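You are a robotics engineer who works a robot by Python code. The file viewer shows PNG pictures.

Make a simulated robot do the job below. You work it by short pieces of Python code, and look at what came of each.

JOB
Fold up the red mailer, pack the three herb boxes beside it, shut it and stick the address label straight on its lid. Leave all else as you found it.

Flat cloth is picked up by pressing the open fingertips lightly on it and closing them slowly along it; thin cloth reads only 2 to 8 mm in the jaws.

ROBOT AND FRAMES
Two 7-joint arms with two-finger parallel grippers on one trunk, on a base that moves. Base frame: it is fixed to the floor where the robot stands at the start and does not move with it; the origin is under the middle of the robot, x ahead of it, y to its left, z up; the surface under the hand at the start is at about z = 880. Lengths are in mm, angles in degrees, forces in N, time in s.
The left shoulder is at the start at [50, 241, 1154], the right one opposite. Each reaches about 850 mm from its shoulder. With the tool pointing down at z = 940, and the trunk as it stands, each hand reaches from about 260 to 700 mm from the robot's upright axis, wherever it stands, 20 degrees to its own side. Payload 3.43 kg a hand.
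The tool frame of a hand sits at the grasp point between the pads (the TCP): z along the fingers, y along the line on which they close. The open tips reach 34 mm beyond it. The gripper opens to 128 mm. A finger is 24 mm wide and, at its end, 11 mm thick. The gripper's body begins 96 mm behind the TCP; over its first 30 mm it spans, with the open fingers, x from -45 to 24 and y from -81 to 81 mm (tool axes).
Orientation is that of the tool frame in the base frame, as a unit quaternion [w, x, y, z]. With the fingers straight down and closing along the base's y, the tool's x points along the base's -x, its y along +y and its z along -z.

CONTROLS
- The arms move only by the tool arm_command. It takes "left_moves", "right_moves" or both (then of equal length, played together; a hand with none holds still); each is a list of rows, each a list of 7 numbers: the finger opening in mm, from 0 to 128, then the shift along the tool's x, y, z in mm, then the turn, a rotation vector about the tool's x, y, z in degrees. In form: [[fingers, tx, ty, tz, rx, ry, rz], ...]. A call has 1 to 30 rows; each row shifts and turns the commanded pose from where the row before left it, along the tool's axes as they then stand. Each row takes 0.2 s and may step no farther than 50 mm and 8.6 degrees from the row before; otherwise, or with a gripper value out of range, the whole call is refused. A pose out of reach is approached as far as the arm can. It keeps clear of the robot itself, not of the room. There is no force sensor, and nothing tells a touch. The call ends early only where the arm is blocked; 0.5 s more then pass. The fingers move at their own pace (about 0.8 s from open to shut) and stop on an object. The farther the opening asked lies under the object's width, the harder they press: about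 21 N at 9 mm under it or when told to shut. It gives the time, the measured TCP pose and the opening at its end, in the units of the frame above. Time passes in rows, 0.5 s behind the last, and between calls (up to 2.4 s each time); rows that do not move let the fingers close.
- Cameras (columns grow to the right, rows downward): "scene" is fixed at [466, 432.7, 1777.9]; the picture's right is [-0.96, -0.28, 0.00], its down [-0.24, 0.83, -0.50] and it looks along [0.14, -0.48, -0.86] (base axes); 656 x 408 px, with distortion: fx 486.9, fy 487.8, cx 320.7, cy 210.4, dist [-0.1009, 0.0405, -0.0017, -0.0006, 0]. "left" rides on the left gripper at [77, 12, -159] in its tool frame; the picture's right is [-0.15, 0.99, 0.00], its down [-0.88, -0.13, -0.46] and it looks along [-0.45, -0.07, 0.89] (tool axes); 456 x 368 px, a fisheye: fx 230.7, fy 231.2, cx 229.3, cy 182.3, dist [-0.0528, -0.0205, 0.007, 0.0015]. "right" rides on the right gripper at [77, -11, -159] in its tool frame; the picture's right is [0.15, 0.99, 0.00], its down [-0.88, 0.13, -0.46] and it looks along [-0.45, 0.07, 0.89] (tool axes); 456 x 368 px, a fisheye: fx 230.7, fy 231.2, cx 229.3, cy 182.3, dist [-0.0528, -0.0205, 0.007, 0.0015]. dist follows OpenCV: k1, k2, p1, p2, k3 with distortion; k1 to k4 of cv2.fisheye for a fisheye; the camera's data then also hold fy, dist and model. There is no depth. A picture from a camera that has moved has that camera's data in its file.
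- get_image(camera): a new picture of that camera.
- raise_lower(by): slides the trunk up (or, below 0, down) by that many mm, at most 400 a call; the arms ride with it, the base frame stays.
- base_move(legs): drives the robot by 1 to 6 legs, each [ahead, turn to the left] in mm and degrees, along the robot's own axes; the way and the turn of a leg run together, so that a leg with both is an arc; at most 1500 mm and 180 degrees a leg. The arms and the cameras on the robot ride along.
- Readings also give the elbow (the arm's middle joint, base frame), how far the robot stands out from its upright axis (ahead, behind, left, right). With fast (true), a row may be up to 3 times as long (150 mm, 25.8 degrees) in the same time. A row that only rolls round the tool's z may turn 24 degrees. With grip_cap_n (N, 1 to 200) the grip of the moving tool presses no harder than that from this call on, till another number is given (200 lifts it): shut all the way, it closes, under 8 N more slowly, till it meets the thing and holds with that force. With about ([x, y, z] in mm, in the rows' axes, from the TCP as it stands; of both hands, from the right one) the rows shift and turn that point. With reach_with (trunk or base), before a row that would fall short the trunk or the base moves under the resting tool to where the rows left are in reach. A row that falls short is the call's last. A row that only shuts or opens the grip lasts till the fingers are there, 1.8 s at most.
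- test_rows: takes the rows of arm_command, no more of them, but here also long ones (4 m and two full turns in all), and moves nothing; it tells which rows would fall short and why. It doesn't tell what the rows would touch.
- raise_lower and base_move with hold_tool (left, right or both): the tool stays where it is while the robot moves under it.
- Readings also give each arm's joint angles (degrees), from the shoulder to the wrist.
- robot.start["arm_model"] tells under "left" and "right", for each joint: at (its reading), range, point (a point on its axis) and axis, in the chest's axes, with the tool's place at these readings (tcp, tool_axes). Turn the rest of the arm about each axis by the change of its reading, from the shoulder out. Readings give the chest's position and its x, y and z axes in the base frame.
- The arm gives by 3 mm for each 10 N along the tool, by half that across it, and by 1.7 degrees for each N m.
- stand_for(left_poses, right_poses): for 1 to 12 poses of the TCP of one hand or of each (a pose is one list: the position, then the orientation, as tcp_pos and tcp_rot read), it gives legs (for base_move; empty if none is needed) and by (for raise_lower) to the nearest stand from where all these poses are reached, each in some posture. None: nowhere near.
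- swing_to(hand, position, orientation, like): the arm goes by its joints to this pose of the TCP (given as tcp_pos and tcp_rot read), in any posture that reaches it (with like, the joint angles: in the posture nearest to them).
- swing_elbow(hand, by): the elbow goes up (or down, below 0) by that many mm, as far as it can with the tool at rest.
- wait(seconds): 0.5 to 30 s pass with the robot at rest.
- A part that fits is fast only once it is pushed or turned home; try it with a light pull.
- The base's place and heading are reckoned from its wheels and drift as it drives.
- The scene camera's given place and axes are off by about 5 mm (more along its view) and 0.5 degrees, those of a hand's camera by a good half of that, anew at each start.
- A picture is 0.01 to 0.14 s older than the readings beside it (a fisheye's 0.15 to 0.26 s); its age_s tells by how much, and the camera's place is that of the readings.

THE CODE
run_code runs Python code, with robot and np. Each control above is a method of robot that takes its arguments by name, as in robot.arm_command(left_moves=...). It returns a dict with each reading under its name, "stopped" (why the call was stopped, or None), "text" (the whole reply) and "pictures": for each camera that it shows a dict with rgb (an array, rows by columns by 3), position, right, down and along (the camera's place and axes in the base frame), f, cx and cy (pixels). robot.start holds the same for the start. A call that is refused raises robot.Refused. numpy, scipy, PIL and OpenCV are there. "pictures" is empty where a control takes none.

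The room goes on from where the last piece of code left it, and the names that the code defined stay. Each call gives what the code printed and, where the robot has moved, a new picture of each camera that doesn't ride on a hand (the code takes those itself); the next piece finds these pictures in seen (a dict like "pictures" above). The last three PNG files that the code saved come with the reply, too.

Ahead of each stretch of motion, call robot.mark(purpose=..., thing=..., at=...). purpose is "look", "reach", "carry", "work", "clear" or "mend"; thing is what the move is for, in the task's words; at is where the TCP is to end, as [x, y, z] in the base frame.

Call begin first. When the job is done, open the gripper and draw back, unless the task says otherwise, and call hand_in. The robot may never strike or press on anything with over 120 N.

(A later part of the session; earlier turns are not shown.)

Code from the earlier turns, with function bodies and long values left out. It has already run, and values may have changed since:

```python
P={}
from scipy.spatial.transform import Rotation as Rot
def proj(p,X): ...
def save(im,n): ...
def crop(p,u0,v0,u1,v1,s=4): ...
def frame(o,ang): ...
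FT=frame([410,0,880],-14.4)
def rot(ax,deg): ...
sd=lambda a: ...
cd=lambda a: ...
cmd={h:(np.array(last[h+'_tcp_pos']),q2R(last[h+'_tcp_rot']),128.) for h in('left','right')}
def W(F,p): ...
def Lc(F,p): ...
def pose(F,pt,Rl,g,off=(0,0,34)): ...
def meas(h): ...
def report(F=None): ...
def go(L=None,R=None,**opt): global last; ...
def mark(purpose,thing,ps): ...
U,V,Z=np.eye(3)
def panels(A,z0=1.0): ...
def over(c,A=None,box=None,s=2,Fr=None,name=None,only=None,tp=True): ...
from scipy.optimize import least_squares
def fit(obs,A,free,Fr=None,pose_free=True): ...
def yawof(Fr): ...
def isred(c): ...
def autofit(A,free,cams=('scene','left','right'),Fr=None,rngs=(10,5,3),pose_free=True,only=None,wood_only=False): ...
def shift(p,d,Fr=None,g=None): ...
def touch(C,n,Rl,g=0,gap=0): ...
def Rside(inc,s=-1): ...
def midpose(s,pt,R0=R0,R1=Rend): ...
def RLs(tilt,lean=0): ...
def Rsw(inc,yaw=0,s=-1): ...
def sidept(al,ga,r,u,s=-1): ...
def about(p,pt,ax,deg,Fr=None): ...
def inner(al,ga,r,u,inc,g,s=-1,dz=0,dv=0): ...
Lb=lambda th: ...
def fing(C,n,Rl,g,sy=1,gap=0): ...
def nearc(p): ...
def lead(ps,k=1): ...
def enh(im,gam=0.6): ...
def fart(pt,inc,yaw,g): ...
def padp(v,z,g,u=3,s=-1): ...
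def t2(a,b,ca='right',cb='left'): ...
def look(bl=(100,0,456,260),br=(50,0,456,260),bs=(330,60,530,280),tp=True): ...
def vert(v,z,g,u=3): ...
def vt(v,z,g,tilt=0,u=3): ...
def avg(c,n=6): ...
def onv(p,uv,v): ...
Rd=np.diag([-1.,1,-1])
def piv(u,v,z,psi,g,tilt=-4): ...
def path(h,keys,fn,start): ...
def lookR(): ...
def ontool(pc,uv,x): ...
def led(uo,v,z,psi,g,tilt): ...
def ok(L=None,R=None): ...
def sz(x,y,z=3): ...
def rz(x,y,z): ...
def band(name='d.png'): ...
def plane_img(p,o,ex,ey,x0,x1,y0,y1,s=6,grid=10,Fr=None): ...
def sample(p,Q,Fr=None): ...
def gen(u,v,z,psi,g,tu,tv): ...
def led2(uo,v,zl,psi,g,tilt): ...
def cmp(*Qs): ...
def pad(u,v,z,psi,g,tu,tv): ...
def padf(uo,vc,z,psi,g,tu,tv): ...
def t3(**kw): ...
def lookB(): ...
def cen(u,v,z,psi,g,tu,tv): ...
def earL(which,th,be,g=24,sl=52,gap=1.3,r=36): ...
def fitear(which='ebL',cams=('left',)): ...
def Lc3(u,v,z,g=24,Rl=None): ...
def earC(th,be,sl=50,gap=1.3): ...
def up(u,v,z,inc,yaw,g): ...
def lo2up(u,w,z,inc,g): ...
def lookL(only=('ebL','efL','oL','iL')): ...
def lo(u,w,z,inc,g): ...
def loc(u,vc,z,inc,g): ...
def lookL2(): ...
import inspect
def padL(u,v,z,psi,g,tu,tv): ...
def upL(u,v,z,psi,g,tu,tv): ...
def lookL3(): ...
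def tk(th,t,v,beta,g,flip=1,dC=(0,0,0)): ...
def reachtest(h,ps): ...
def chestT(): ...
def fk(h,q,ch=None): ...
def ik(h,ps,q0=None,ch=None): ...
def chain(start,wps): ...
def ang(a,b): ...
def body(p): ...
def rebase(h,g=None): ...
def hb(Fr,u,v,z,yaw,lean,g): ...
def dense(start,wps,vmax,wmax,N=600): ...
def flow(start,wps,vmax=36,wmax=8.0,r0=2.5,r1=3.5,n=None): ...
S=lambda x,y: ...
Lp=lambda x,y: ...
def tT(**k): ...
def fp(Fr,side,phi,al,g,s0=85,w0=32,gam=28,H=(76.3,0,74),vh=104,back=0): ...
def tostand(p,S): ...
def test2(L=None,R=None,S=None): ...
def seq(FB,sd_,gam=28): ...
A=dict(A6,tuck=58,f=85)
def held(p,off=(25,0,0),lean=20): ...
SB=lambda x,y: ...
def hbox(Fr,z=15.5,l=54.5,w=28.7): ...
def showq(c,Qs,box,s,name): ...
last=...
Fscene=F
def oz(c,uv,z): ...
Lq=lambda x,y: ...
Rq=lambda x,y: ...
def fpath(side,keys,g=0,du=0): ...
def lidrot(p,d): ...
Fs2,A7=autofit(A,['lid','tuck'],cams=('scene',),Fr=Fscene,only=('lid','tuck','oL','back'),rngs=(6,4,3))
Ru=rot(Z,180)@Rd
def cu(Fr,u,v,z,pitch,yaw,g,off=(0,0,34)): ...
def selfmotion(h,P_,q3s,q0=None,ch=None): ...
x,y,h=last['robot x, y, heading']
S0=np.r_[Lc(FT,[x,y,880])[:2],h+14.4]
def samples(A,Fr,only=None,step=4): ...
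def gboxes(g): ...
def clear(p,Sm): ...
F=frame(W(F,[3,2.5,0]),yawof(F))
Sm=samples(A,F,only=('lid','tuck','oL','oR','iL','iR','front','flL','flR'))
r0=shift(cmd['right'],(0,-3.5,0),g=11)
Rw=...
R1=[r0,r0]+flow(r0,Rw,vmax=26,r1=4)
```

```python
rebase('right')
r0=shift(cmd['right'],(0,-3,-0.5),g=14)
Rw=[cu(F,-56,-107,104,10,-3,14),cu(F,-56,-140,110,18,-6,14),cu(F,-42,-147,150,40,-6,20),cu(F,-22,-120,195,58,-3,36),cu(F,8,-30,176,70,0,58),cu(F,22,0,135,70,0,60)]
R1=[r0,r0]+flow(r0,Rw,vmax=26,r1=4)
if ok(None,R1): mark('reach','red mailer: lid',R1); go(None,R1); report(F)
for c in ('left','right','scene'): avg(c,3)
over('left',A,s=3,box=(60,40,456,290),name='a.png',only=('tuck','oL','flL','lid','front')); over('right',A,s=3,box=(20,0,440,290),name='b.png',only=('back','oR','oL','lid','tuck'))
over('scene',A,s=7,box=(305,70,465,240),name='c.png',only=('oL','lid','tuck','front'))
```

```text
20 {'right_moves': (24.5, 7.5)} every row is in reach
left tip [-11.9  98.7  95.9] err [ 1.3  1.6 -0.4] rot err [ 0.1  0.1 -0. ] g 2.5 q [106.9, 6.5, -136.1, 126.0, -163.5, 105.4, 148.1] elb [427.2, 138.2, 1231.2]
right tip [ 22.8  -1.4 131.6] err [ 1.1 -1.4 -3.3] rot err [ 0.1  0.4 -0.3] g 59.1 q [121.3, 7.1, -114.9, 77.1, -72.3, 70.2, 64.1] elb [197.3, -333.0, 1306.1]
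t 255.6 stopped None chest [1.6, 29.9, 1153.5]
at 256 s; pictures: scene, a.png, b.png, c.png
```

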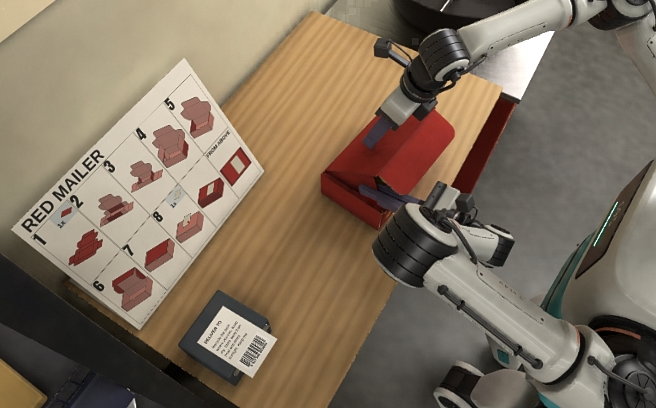

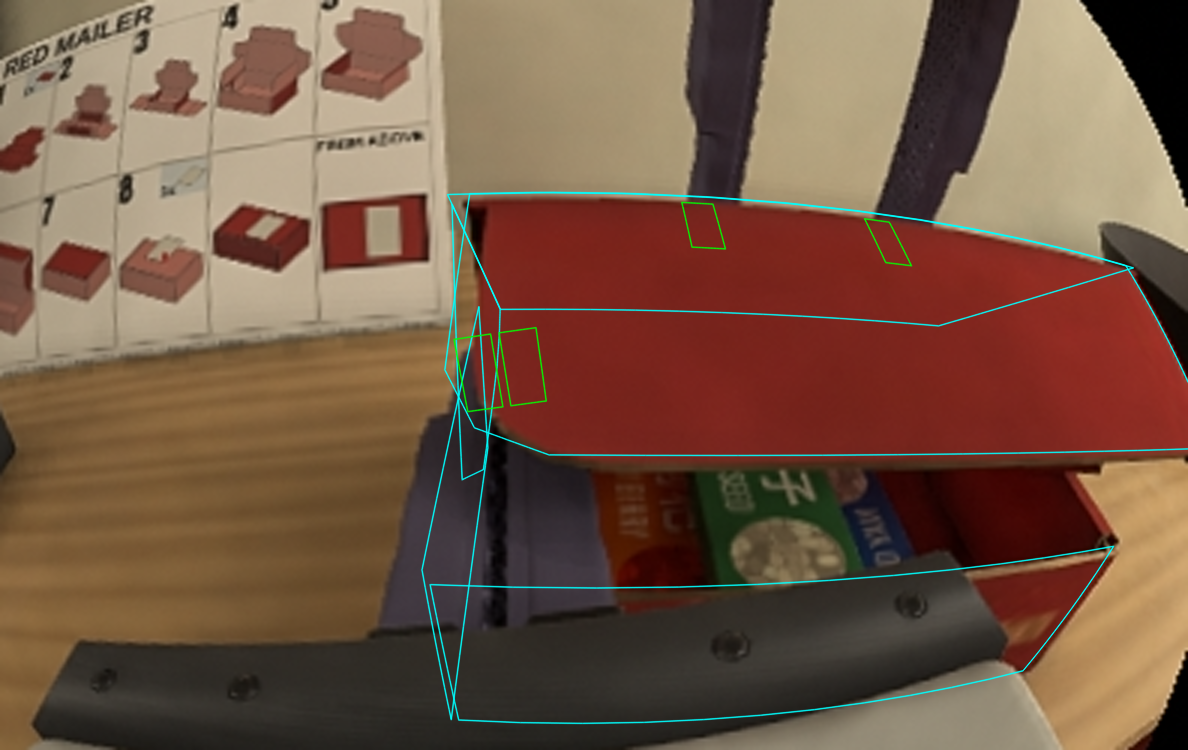

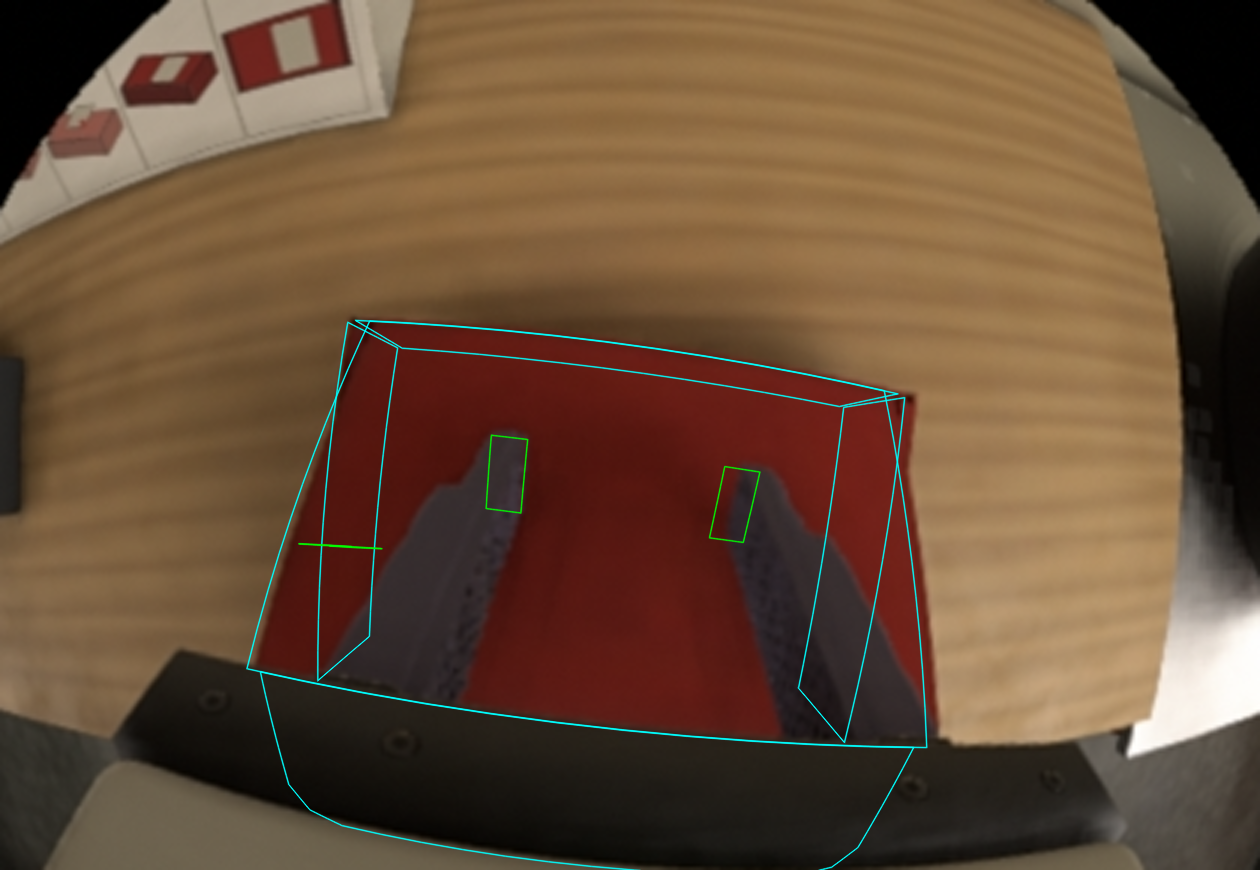

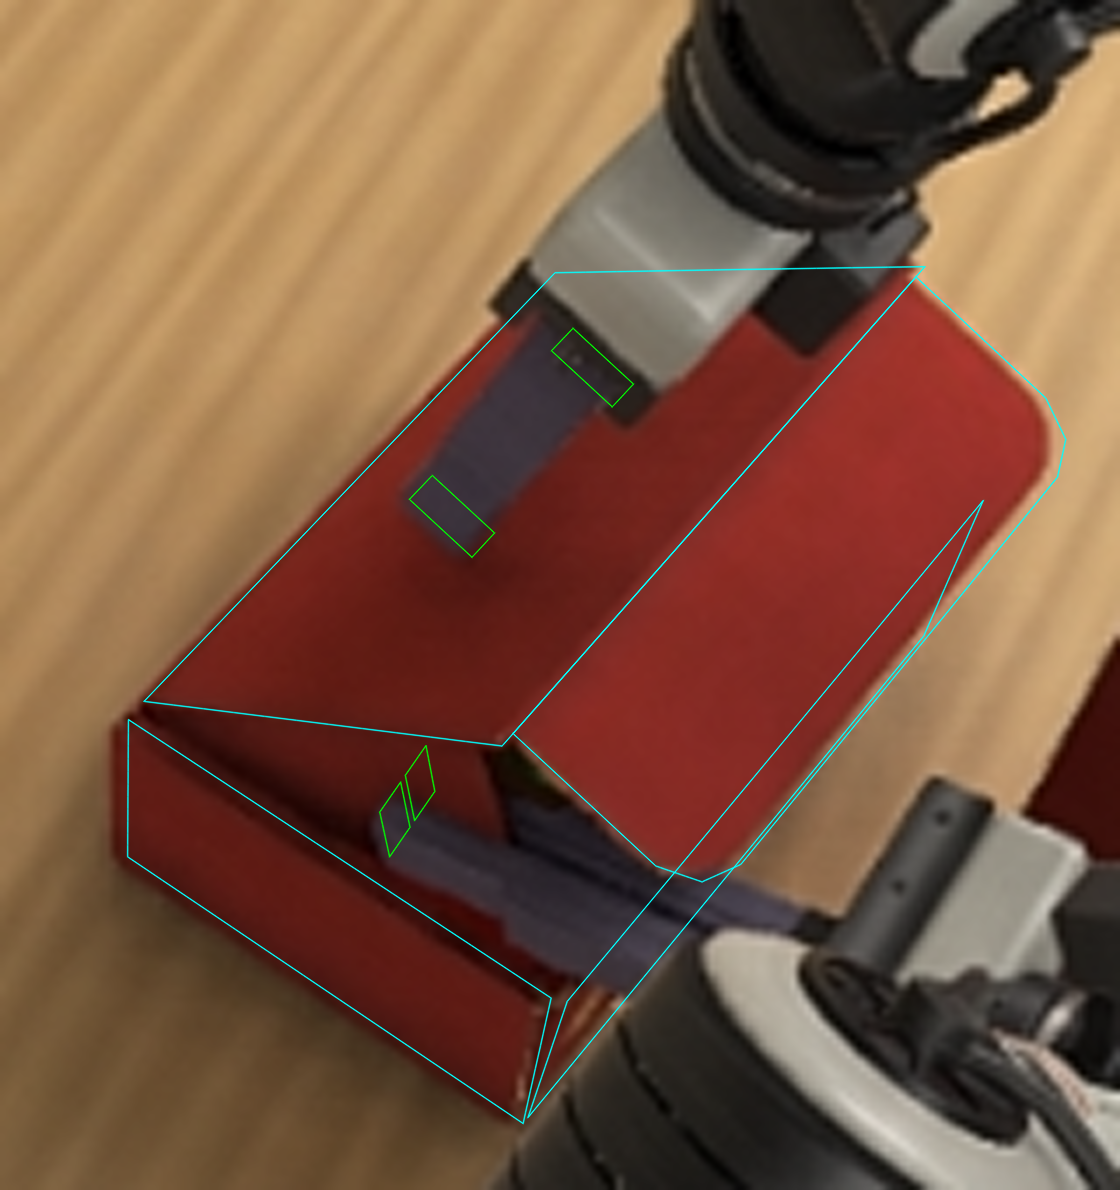

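```python
rebase('right',60); F=frame(W(F,[1,-2,0]),yawof(F)); A['tuck']=59
H0=np.array([76.3,0,74.])
def lidpt(phi,s,gap=0): return H0+s*np.array([-sd(phi),0,cd(phi)])+(1.3+gap)*np.array([cd(phi),0,sd(phi)])
def tuckpt(phi,th,t,gap=0):
    ps=phi+th; return lidpt(phi,146,-1.3)+t*np.array([-sd(ps),0,cd(ps)])+(1.3+gap)*np.array([cd(ps),0,sd(ps)])
def Rlid(phi,s,gap=0,pitch=70,g=60,v=0):
    p=lidpt(phi,s,gap); return cu(F,p[0],v,p[2],pitch,0,g,(-12,0,34))
def Ltk(phi,th,t,pitch,gap=0,g=46,v=14,yaw=0):
    p=tuckpt(phi,th,t,gap); return cu(F,p[0],v,p[2],pitch,yaw,g,(-12,0,34))
Sm=samples(A,F,only=('lid','tuck','oL','oR','iL','iR','front','flL','flR'))
l0=shift(cmd['left'],(0,4,0),g=14)
Lw=[cu(F,-57,108,102,10,3,14),cu(F,-57,141,108,18,6,14),cu(F,-72,146,148,28,6,20),cu(F,-88,105,178,30,3,34),cu(F,-92,40,168,27,0,46),Ltk(54.5,59,52,25,4)]
L1=[l0,l0]+flow(l0,Lw,vmax=26,r1=4)
for p in L1: print(np.round(Lc(F,p[0]+34*p[1][:,2])),clear(p,Sm))
R1=flow(cmd['right'],[Rlid(54.5,84)],n=3)
ok(L1,R1)
push=[Ltk(55,th,52,np.interp(th,[59,106],[25,13])) for th in (62,70,80,90,98,106)]
low=[Ltk(ph,106,t,12) for ph,t in((58,52),(62,50),(66,46),(69,42))]
print(test2(Lw+push+low,None)); print(test2(None,[Rlid(ph,84) for ph in (55,70,90)]))
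print([np.round(Lc(F,p[0]+p[1]@[-12,0,34])) for p in push+low])
```

```text
[-14. 103.  96.] (0.3, 'flL', 'tip-1')
[-14. 103.  96.] (0.3, 'flL', 'tip-1')
[-20. 102.  97.] (-0.2, 'flL', 'tip-1')
[-35. 100.  98.] (-0.9, 'flL', 'tip-1')
[-56. 106. 101.] (7.6, 'flL', 'tip+1')
[-57. 129. 105.] (6.8, 'flL', 'tip+1')
[-60. 144. 115.] (15.6, 'tuck', 'fin+1')
[-67. 147. 134.] (22.9, 'tuck', 'fin+1')
[-75. 143. 155.] (19.7, 'tuck', 'tip+1')
[-82. 127. 170.] (16.9, 'tuck', 'tip+1')
[-88. 106. 178.] (27.1, 'tuck', 'tip+1')
[-92.  82. 176.] (27.1, 'tuck', 'tip+1')
[-93.  59. 173.] (24.1, 'tuck', 'tip+1')
[-92.  38. 167.] (18.8, 'tuck', 'tip-1')
[-90.  25. 161.] (11.9, 'tuck', 'tip-1')
[-88.  17. 156.] (6.6, 'tuck', 'tip+1')
[-87.  14. 154.] (4.2, 'tuck', 'tip-1')
17 {'left_moves': (23.2, 6.9), 'right_moves': (2.2, 0.3)} every row is in reach
every row is in reach
every row is in reach
[array([-90.,  14., 135.]), array([-87.,  14., 129.]), array([-81.,  14., 122.]), array([-74.,  14., 116.]), array([-68.,  14., 112.]), array([-61.,  14., 109.]), array([-63.,  14., 102.]), array([-64.,  14.,  94.]), array([-65.,  14.,  88.]), array([-65.,  14.,  85.])]
at 256 s; pictures: scene
```

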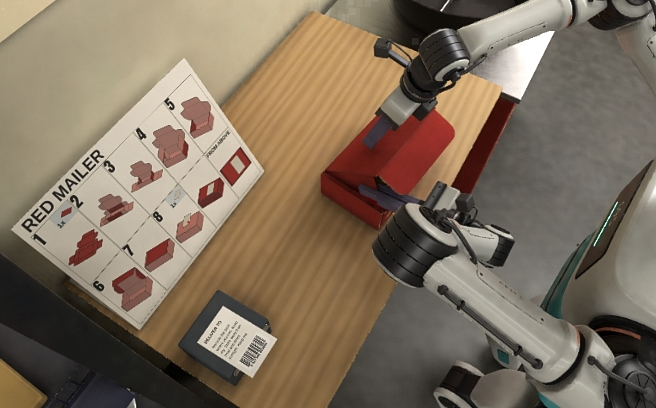

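```python
Lw[0:1]=[cu(F,-36,104,99,9,3,14),cu(F,-58,108,102,10,3,14)]
L1=[l0,l0]+flow(l0,Lw,vmax=26,r1=4)
if ok(L1,R1): mark('reach','red mailer: lid tuck flap',L1); go(L1,R1); report(F)
def lookT():
    for c in ('left','right','scene'): avg(c,3)
    over('left',A,s=3,box=(20,30,440,290),name='a.png',only=('tuck','lid','front')); over('right',A,s=2.5,box=(20,40,440,290),name='b.png',only=('back','oR','oL','lid','tuck'))
    over('scene',A,s=7,box=(305,70,465,240),name='c.png',only=('oL','lid','tuck','front'))
lookT()
```

```text
17 {'left_moves': (23.5, 6.9), 'right_moves': (2.2, 0.3)} every row is in reach
left tip [-86.7  14.4 152.4] err [ 0.6  0.4 -1.4] rot err [-0.1  0.  -0. ] g 46.2 q [123.2, 1.1, -112.3, 129.8, -128.0, 94.9, 133.9] elb [382.2, 122.4, 1315.8]
right tip [ 21.9  -0.4 128.6] err [ 2.  -0.5  0.7] rot err [ 0.4  0.2 -0.1] g 59.1 q [121.2, 7.4, -115.2, 78.1, -72.9, 69.5, 65.0] elb [196.5, -332.4, 1308.6]
t 259.5 stopped None chest [3.3, 28.9, 1154.3]
at 260 s; pictures: scene, a.png, b.png, c.png
```

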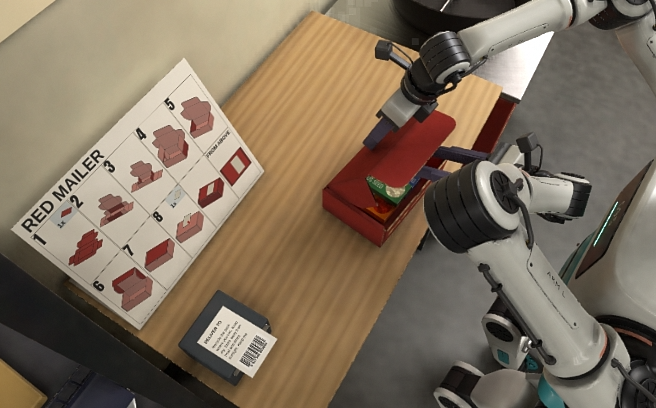

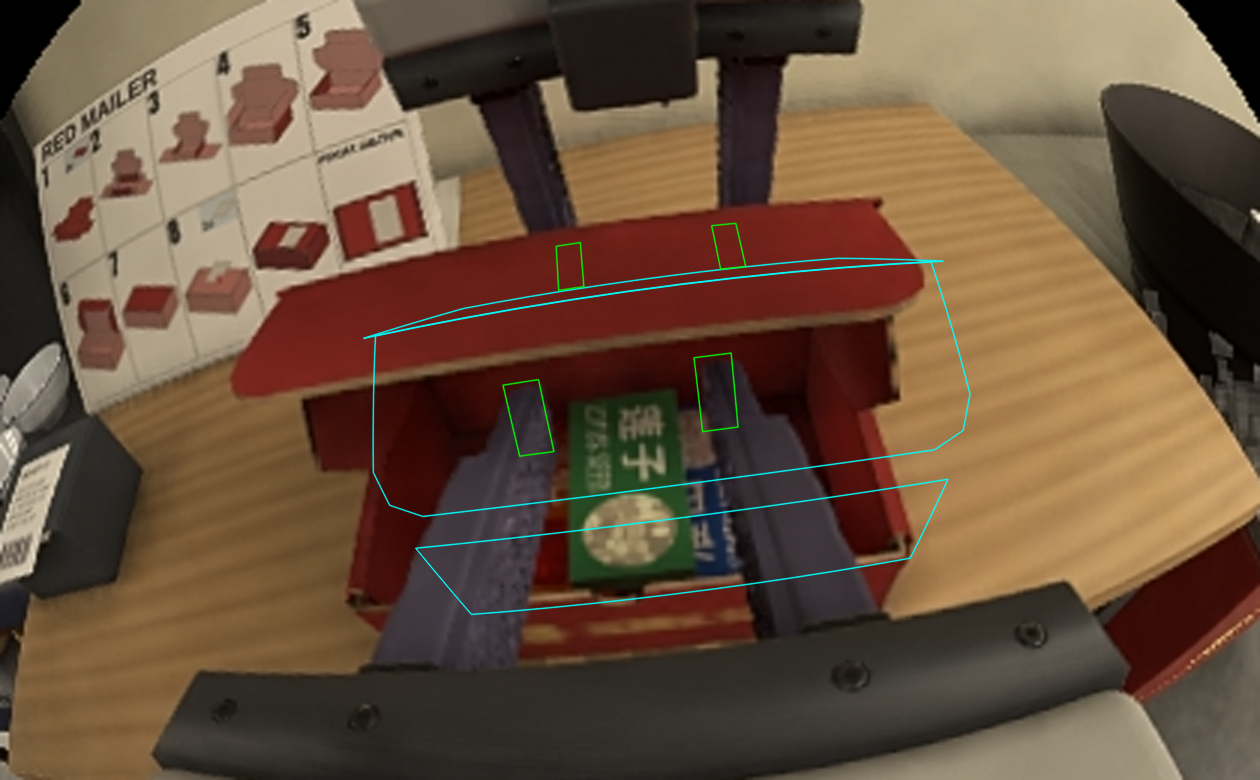

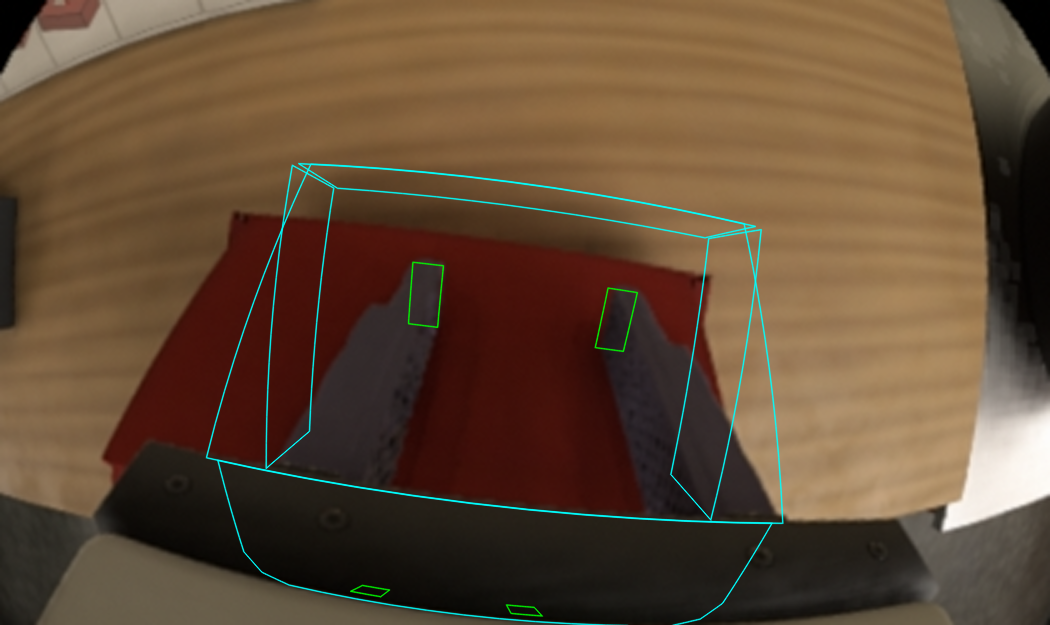

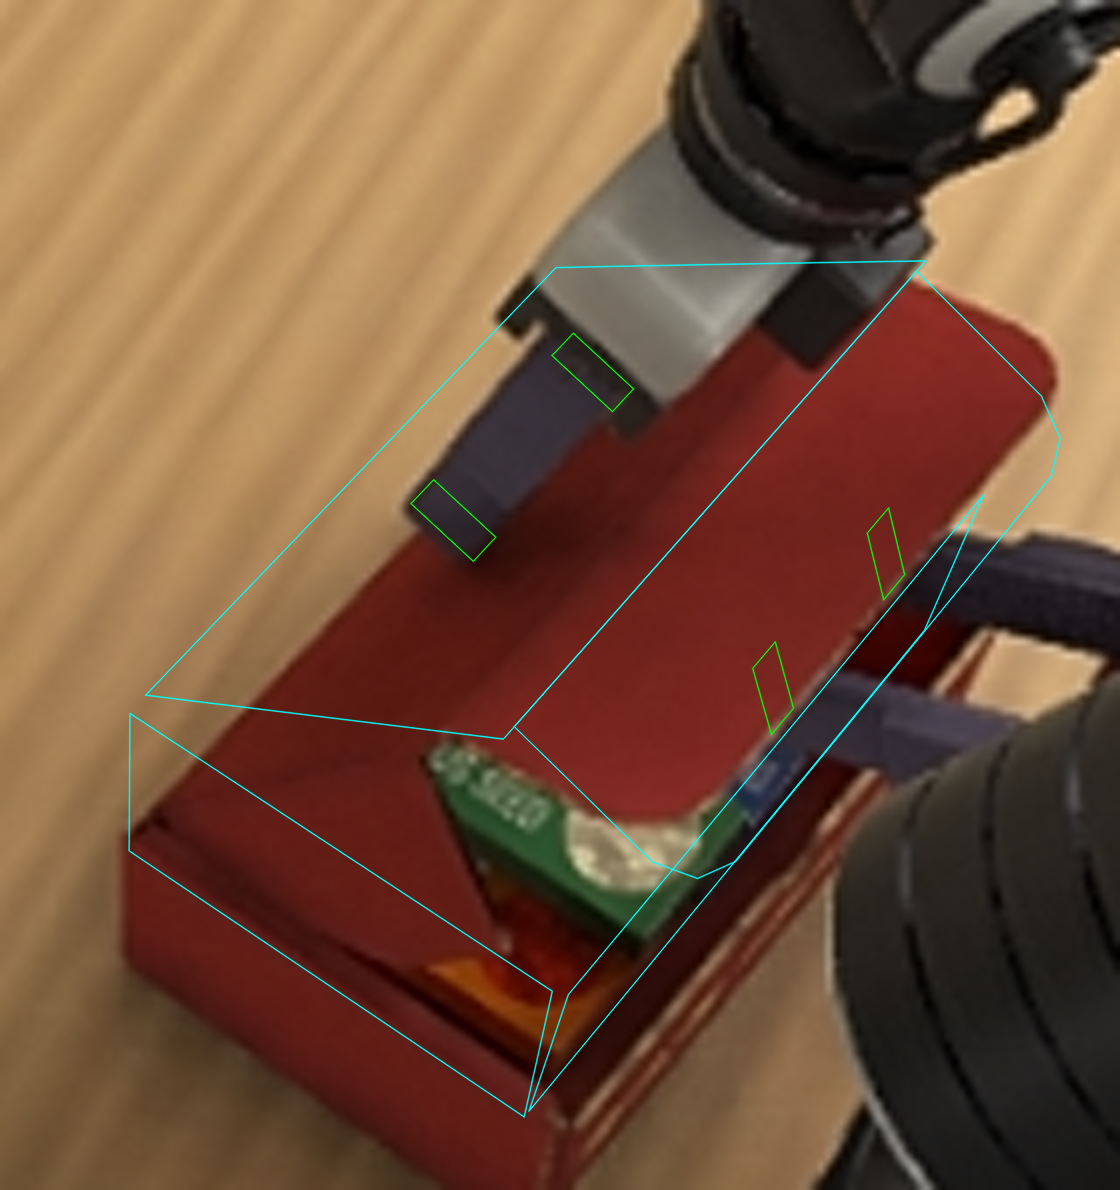

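```python
for c in ('left','right','scene'): avg(c,6)
La=lambda x,y:(20+x/3,30+y/3); Ra=lambda x,y:(20+x/2.5,40+y/2.5); Sa=lambda x,y:(305+x/7,70+y/7)
obs=[('left','front',2,La(350,600)),('left','front',1,La(908,545)),('left','lid',2,La(277,295)),('left','lid',1,La(882,200)),('left','flL',5,La(304,399)),('left','flL',4,La(320,470)),('left','flR',5,La(892,317)),('left','flR',4,La(897,402)),
     ('right','back',2,Ra(235,213)),('right','back',1,Ra(710,277)),('right','lid',2,Ra(103,457)),('scene','back',2,Sa(135,833)),('scene','lid',2,Sa(425,750)),('scene','flL',5,Sa(505,945)),('scene','front',2,Sa(565,1120))]
Fm,Am=fit(obs,dict(A,lid=38),['lid','flL','flR','f'],Fr=frame(W(F,[-25,28,0]),yawof(F)))
print(Lc(F,Fm[0]))
over('left',Am,s=4,box=(70,70,360,260),name='a.png',only=('tuck','lid','front','flL','flR','iL','iR'),Fr=Fm); save(enh(crop(P['left'],70,70,360,260,4)),'b.png')
save(enh(crop(P['scene'],315,140,425,255,10)),'c.png')
```

```text
T [ 117.6 -130.4    0. ] yaw -8.7 {'lid': 38.4, 'flL': 85.0, 'flR': 73.2, 'f': 89.7} res [ 2.   3.7  5.   2.8 27.9 18.7 29.3  3.3  2.5  6.3  0.8  5.1  4.1  2.6  2.7]
[-28.7  29.    0. ]
at 260 s; pictures: a.png, b.png, c.png
```

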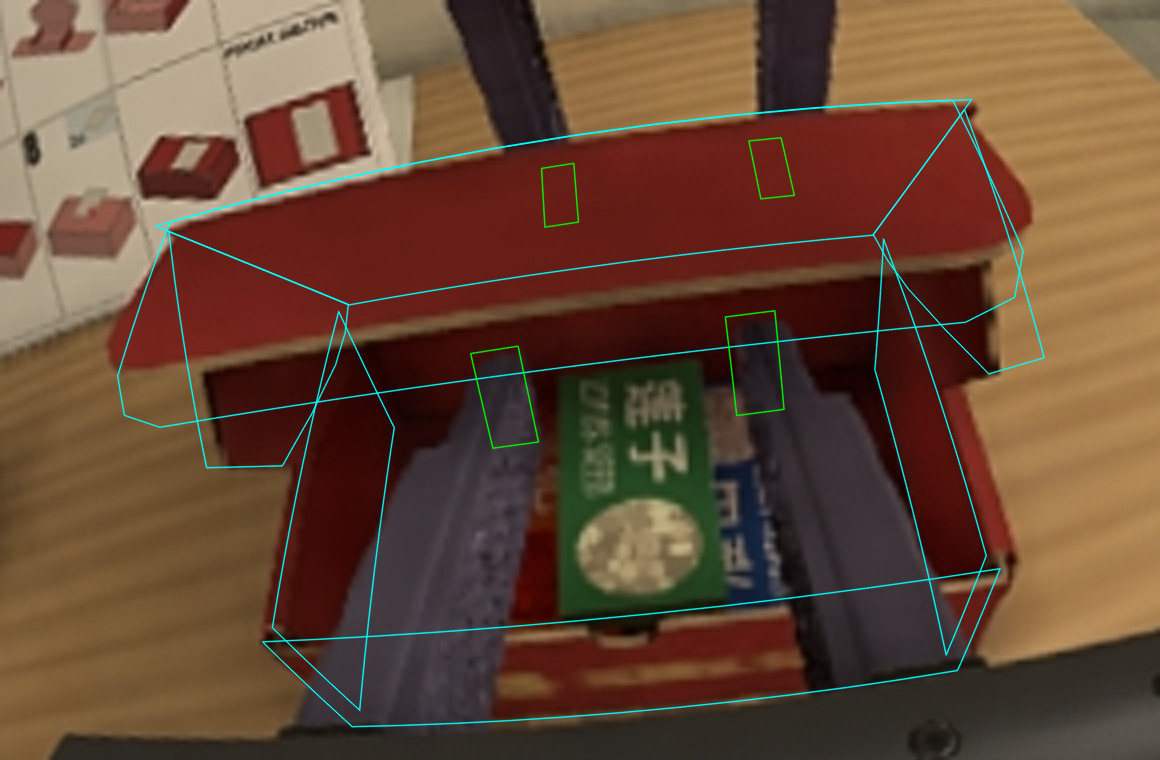

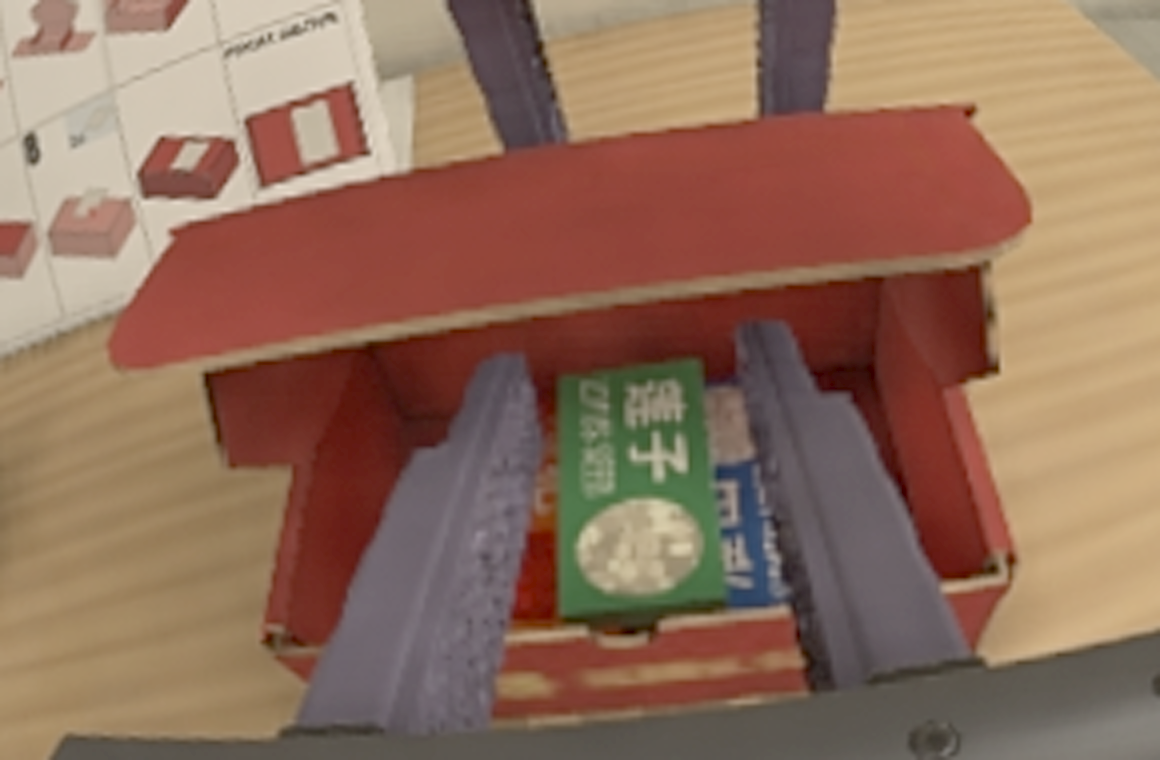

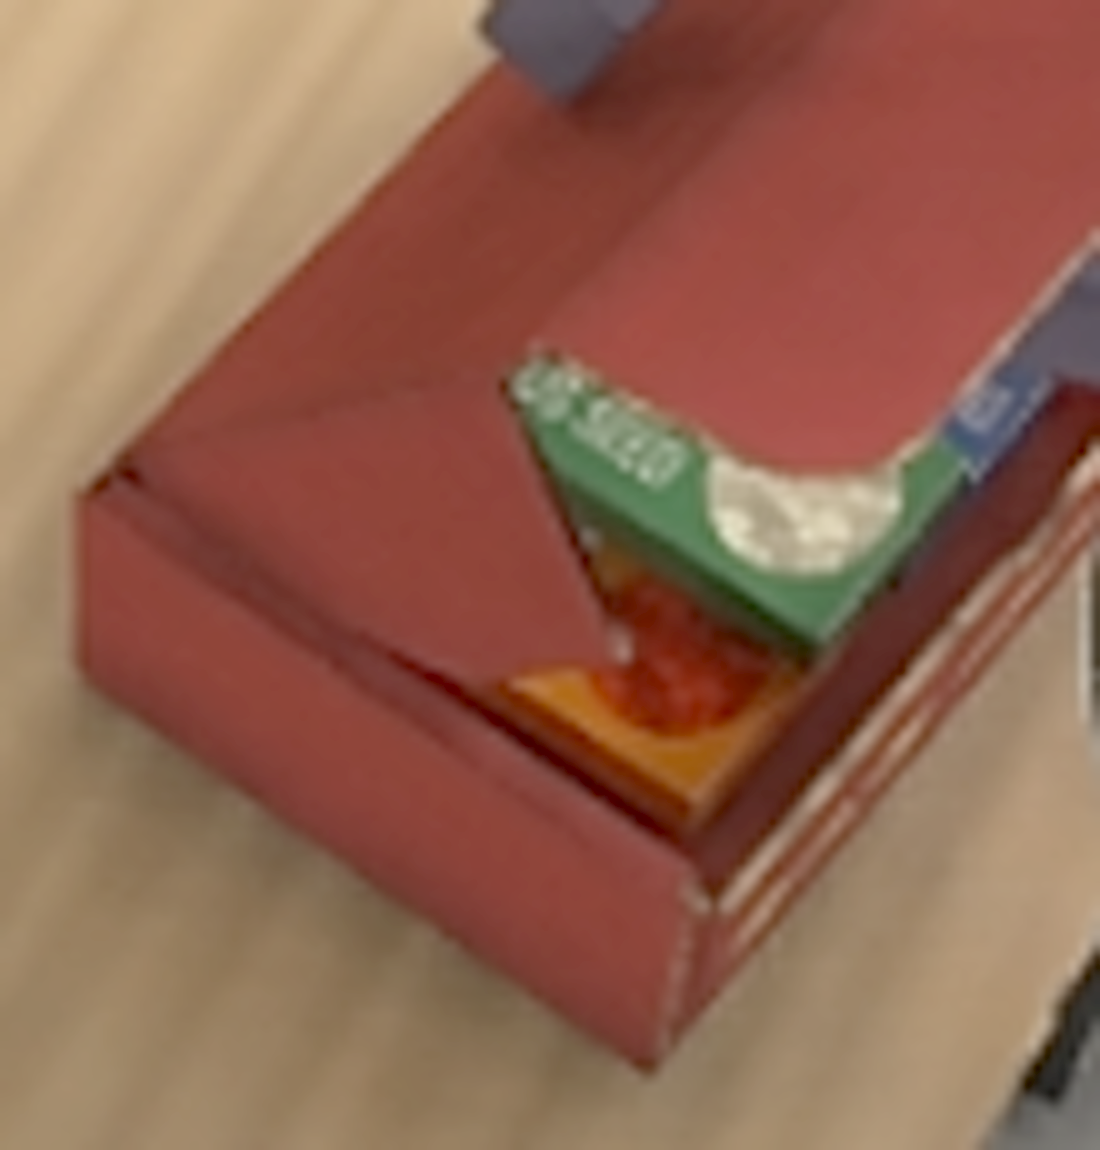

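```python
src=inspect.getsource(panels).replace('(148,-106),(294,-106),(294,106),(148,106)','(148,-104),(294,-104),(294,104),(148,104)').replace('[(294,-101),(345,-101),(357,-95),(362,-83),(362,83),(357,95),(345,101),(294,101)]','[(294,-99.5),(342,-99.5),(355,-94),(360.5,-81),(360.5,81),(355,94),(342,99.5),(294,99.5)]').replace('hingeT((0,106*s,z0)','hingeT((0,103.5*s,z0)').replace('[(149,106),(152,118),(162,132),(185,152),(211,171),(263,171),(287,106)]','[(149,103.5),(152,116),(162,130),(185,150),(211,168),(263,168),(287,103.5)]')
exec(src)
Lb=lambda x,y:(70+x/4,70+y/4); Sb=lambda x,y:(315+x/10,140+y/10)
obs=[('left','front',2,Lb(268,645)),('left','front',1,Lb(1006,572)),('left','lid',2,Lb(170,233)),('left','lid',1,Lb(975,107)),('left','flL',5,Lb(226,464)),('left','flR',5,Lb(996,372)),
     ('right','back',2,Ra(240,214)),('right','back',1,Ra(705,277)),('right','lid',2,Ra(103,457)),('scene','back',2,Sb(100,480)),('scene','lid',2,Sb(510,365)),('scene','flL',5,Sb(622,660)),('scene','flL',4,Sb(462,694)),('scene','front',2,Sb(700,905)),('scene','base',3,Sb(655,1070)),('scene','base',2,Sb(82,668))]
Fm,Am=fit(obs,Am,['lid','flL','flR','f'],Fr=Fm)
obs2=[o for o in obs if o[0]!='scene']; Fm2,Am2=fit(obs2,Am,['lid','flL','flR','f'],Fr=Fm)
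for th in (50,53,56):
    X=W(Fm2,(panels(dict(Am2,tuck=th))['tuck'][3]+panels(dict(Am2,tuck=th))['tuck'][4])/2); print(th,(proj(P['left'],X).ravel()+.5-70)*4)
Am2['tuck']=53
over('left',Am2,s=4,box=(70,70,360,260),name='a.png',only=('tuck','lid','front','flL','flR','iL','iR'),Fr=Fm2); over('scene',Am2,s=7,box=(305,90,465,255),name='c.png',only=('oL','lid','tuck','front','flL'),Fr=Fm2)
report(Fm2)
```

```text
T [ 118.4 -129.7    0. ] yaw -8.9 {'lid': 39.4, 'flL': 85.4, 'flR': 82.5, 'f': 88.1} res [3.5 2.8 3.3 3.5 3.8 0.7 1.3 4.3 1.3 3.1 3.8 0.2 3.9 3.8 1.  2.5]
T [ 117.7 -132.7    0. ] yaw -8.8 {'lid': 39.1, 'flL': 86.9, 'flR': 85.4, 'f': 87.8} res [0.8 0.2 2.1 1.  0.5 0.4 2.2 1.7 3.3]
50 [529.4 338.7]
53 [533.5 352.1]
56 [537.5 364.3]
left tip [-58.2 -13.5 152.4] err [ 0.6  0.4 -1.4] rot err [-0.1  0.  -0. ] g 46.2 q [123.2, 1.1, -112.3, 129.8, -128.0, 94.9, 133.9] elb [382.2, 122.4, 1315.8]
right tip [ 50.6 -26.1 128.6] err [ 2.1 -0.5  0.7] rot err [ 0.4  0.2 -0.1] g 59.1 q [121.2, 7.4, -115.2, 78.1, -72.9, 69.5, 65.0] elb [196.5, -332.4, 1308.6]
t 259.5 stopped None chest [3.3, 28.9, 1154.3]
at 260 s; pictures: a.png, c.png
```

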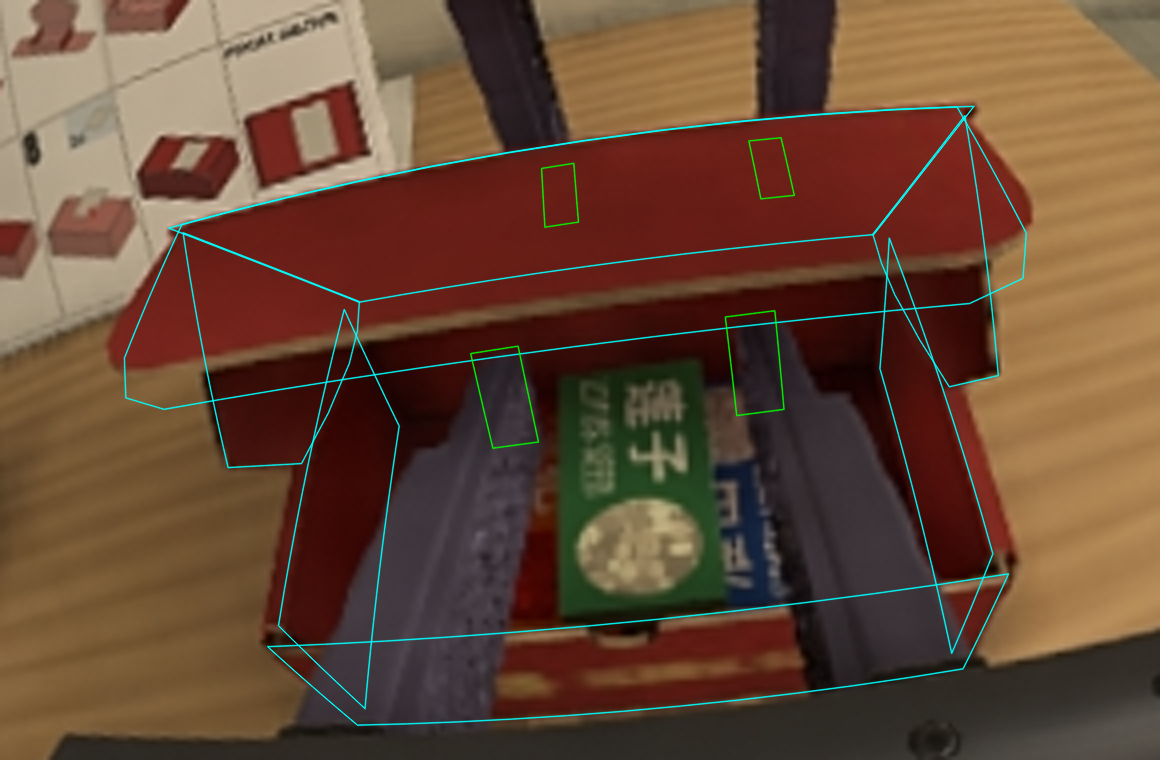

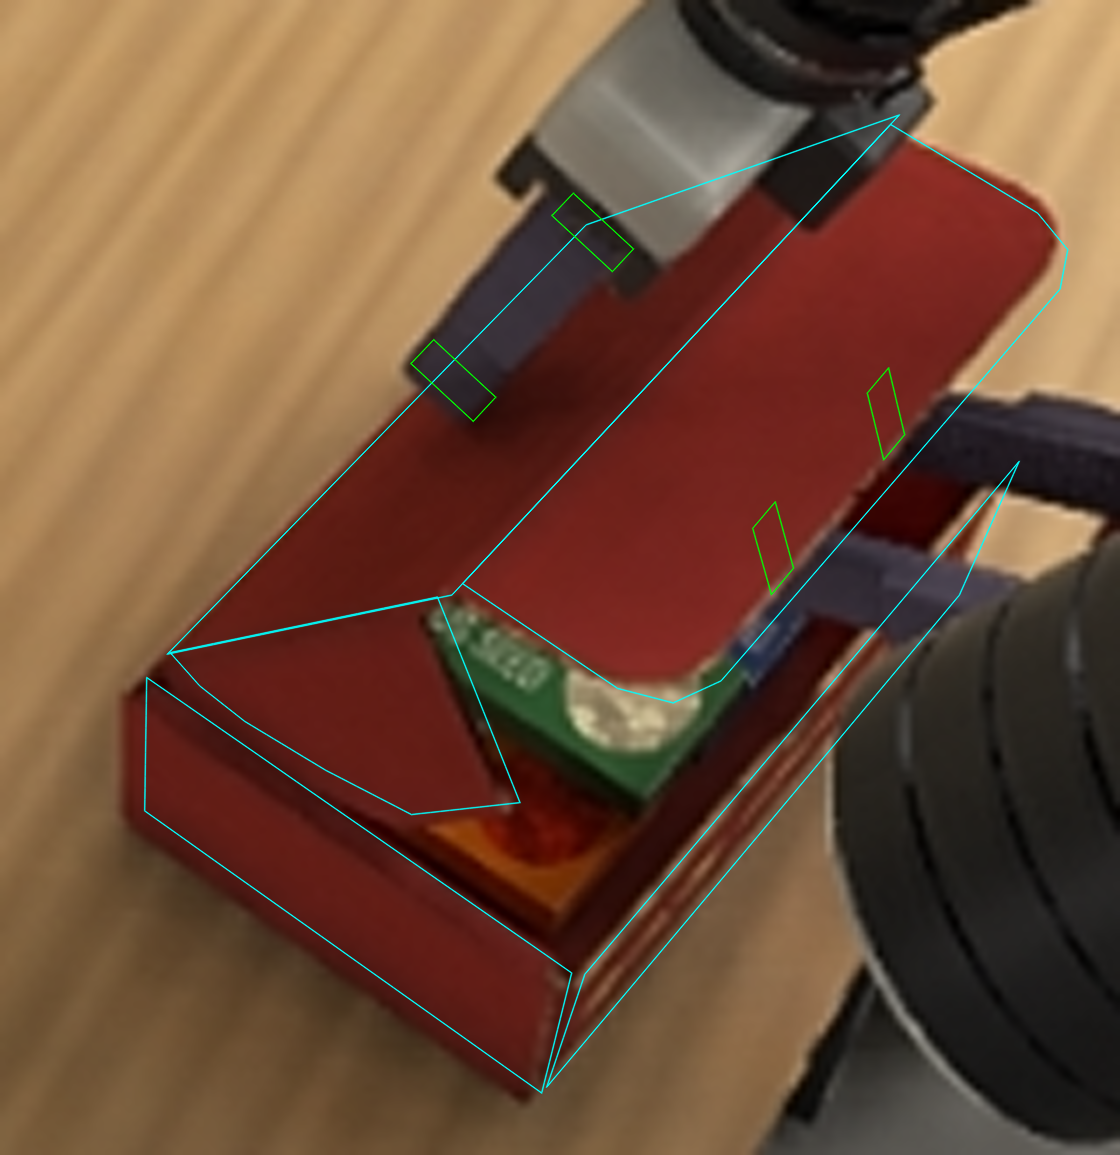

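```python
F=Fm2; A=dict(Am2,tuck=42)
Sm=samples(A,F,only=('lid','tuck','oL','oR','iL','iR','front','flL','flR'))
print('R',clear(meas('right'),Sm),'L',clear(meas('left'),Sm))
Lw=[cu(F,-90,-13,170,30,0,46),cu(F,-99,-14,200,36,0,46),cu(F,-88,-15,222,40,0,46),Ltk(38,42,52,40,4,v=-16)]
L1=flow(cmd['left'],Lw,vmax=18,r1=3)
for p in L1: print(np.round(Lc(F,p[0]+34*p[1][:,2])),clear(p,Sm))
ok(L1)
push=[Ltk(38,th,52,np.interp(th,[42,106],[40,24]),v=-16) for th in (50,60,70,80,90,98,106)]
low=[Ltk(ph,106,t,pi,v=-16) for ph,t,pi in((45,52,20),(52,52,16),(58,52,13),(62,50,12),(66,46,12),(69,42,12))]
print(test2(Lw+push+low,None))
```

```text
R (2.5, 'lid', 'tip+1') L (21.1, 'tuck', 'fin+1')
[-63. -14. 155.] (21.8, 'tuck', 'tip+1')
[-73. -13. 158.] (22.8, 'tuck', 'tip+1')
[-86. -13. 165.] (21.8, 'tuck', 'tip+1')
[-94. -13. 177.] (15.1, 'tuck', 'tip-1')
[-98. -14. 191.] (11.5, 'tuck', 'tip-1')
[-99. -14. 205.] (18.3, 'tuck', 'tip-1')
[-93. -15. 218.] (22.1, 'tuck', 'tip+1')
[-80. -15. 222.] (14.6, 'tuck', 'tip+1')
[-67. -16. 218.] (9.5, 'tuck', 'tip+1')
[-59. -16. 214.] (7.0, 'tuck', 'tip+1')
[-56. -16. 212.] (5.8, 'tuck', 'tip-1')
11 {'left_moves': (15.5, 2.9)} every row is in reach
every row is in reach
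at 260 s; pictures: scene
```

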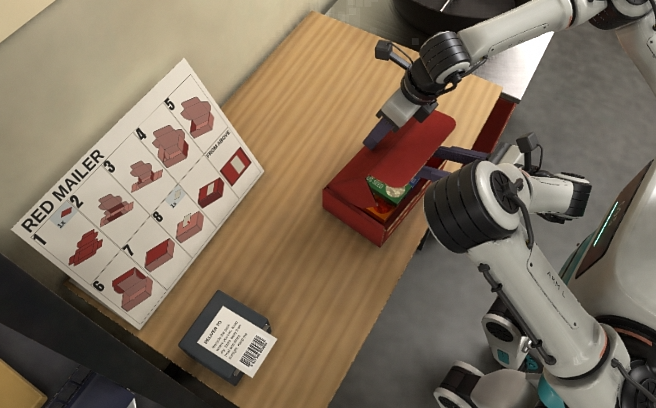

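```python
Lw=[cu(F,-90,-13,170,30,0,46),cu(F,-99,-14,200,36,0,46),cu(F,-88,-15,222,40,0,46),Ltk(38,42,50,40,3,v=-18),Ltk(38,56,50,36,v=-20),Ltk(38,70,50,33,v=-20)]
L1=flow(cmd['left'],Lw,vmax=17,r1=3)
if ok(L1): mark('mend','red mailer: lid tuck flap',L1); go(L1); report(F)
A['tuck']=70
def lookT():
    for c in ('left','right','scene'): avg(c,3)
    over('left',A,s=3,box=(20,30,440,290),name='a.png',only=('tuck','lid','front')); over('right',A,s=2.5,box=(20,40,440,290),name='b.png',only=('back','oR','oL','lid','tuck'))
    over('scene',A,s=6,box=(305,90,475,260),name='c.png',only=('oL','lid','tuck','front','flL'))
lookT()
```

```text
13 {'left_moves': (15.7, 3.5)} every row is in reach
left tip [-55.8 -19.1 183.5] err [-0.8  1.  -1.5] rot err [-0.1 -0.2 -0. ] g 46.4 q [125.1, 8.2, -103.7, 126.0, -117.7, 89.5, 120.2] elb [388.4, 157.7, 1330.7]
right tip [ 50.1 -26.4 128.2] err [ 1.6 -0.6  0.3] rot err [ 0.1  0.3 -0.2] g 59.1 q [121.1, 7.4, -115.3, 78.2, -72.9, 69.4, 64.9] elb [196.4, -335.1, 1307.5]
t 262.5 stopped None chest [2.2, 29.2, 1155.6]
at 263 s; pictures: scene, a.png, b.png, c.png
```

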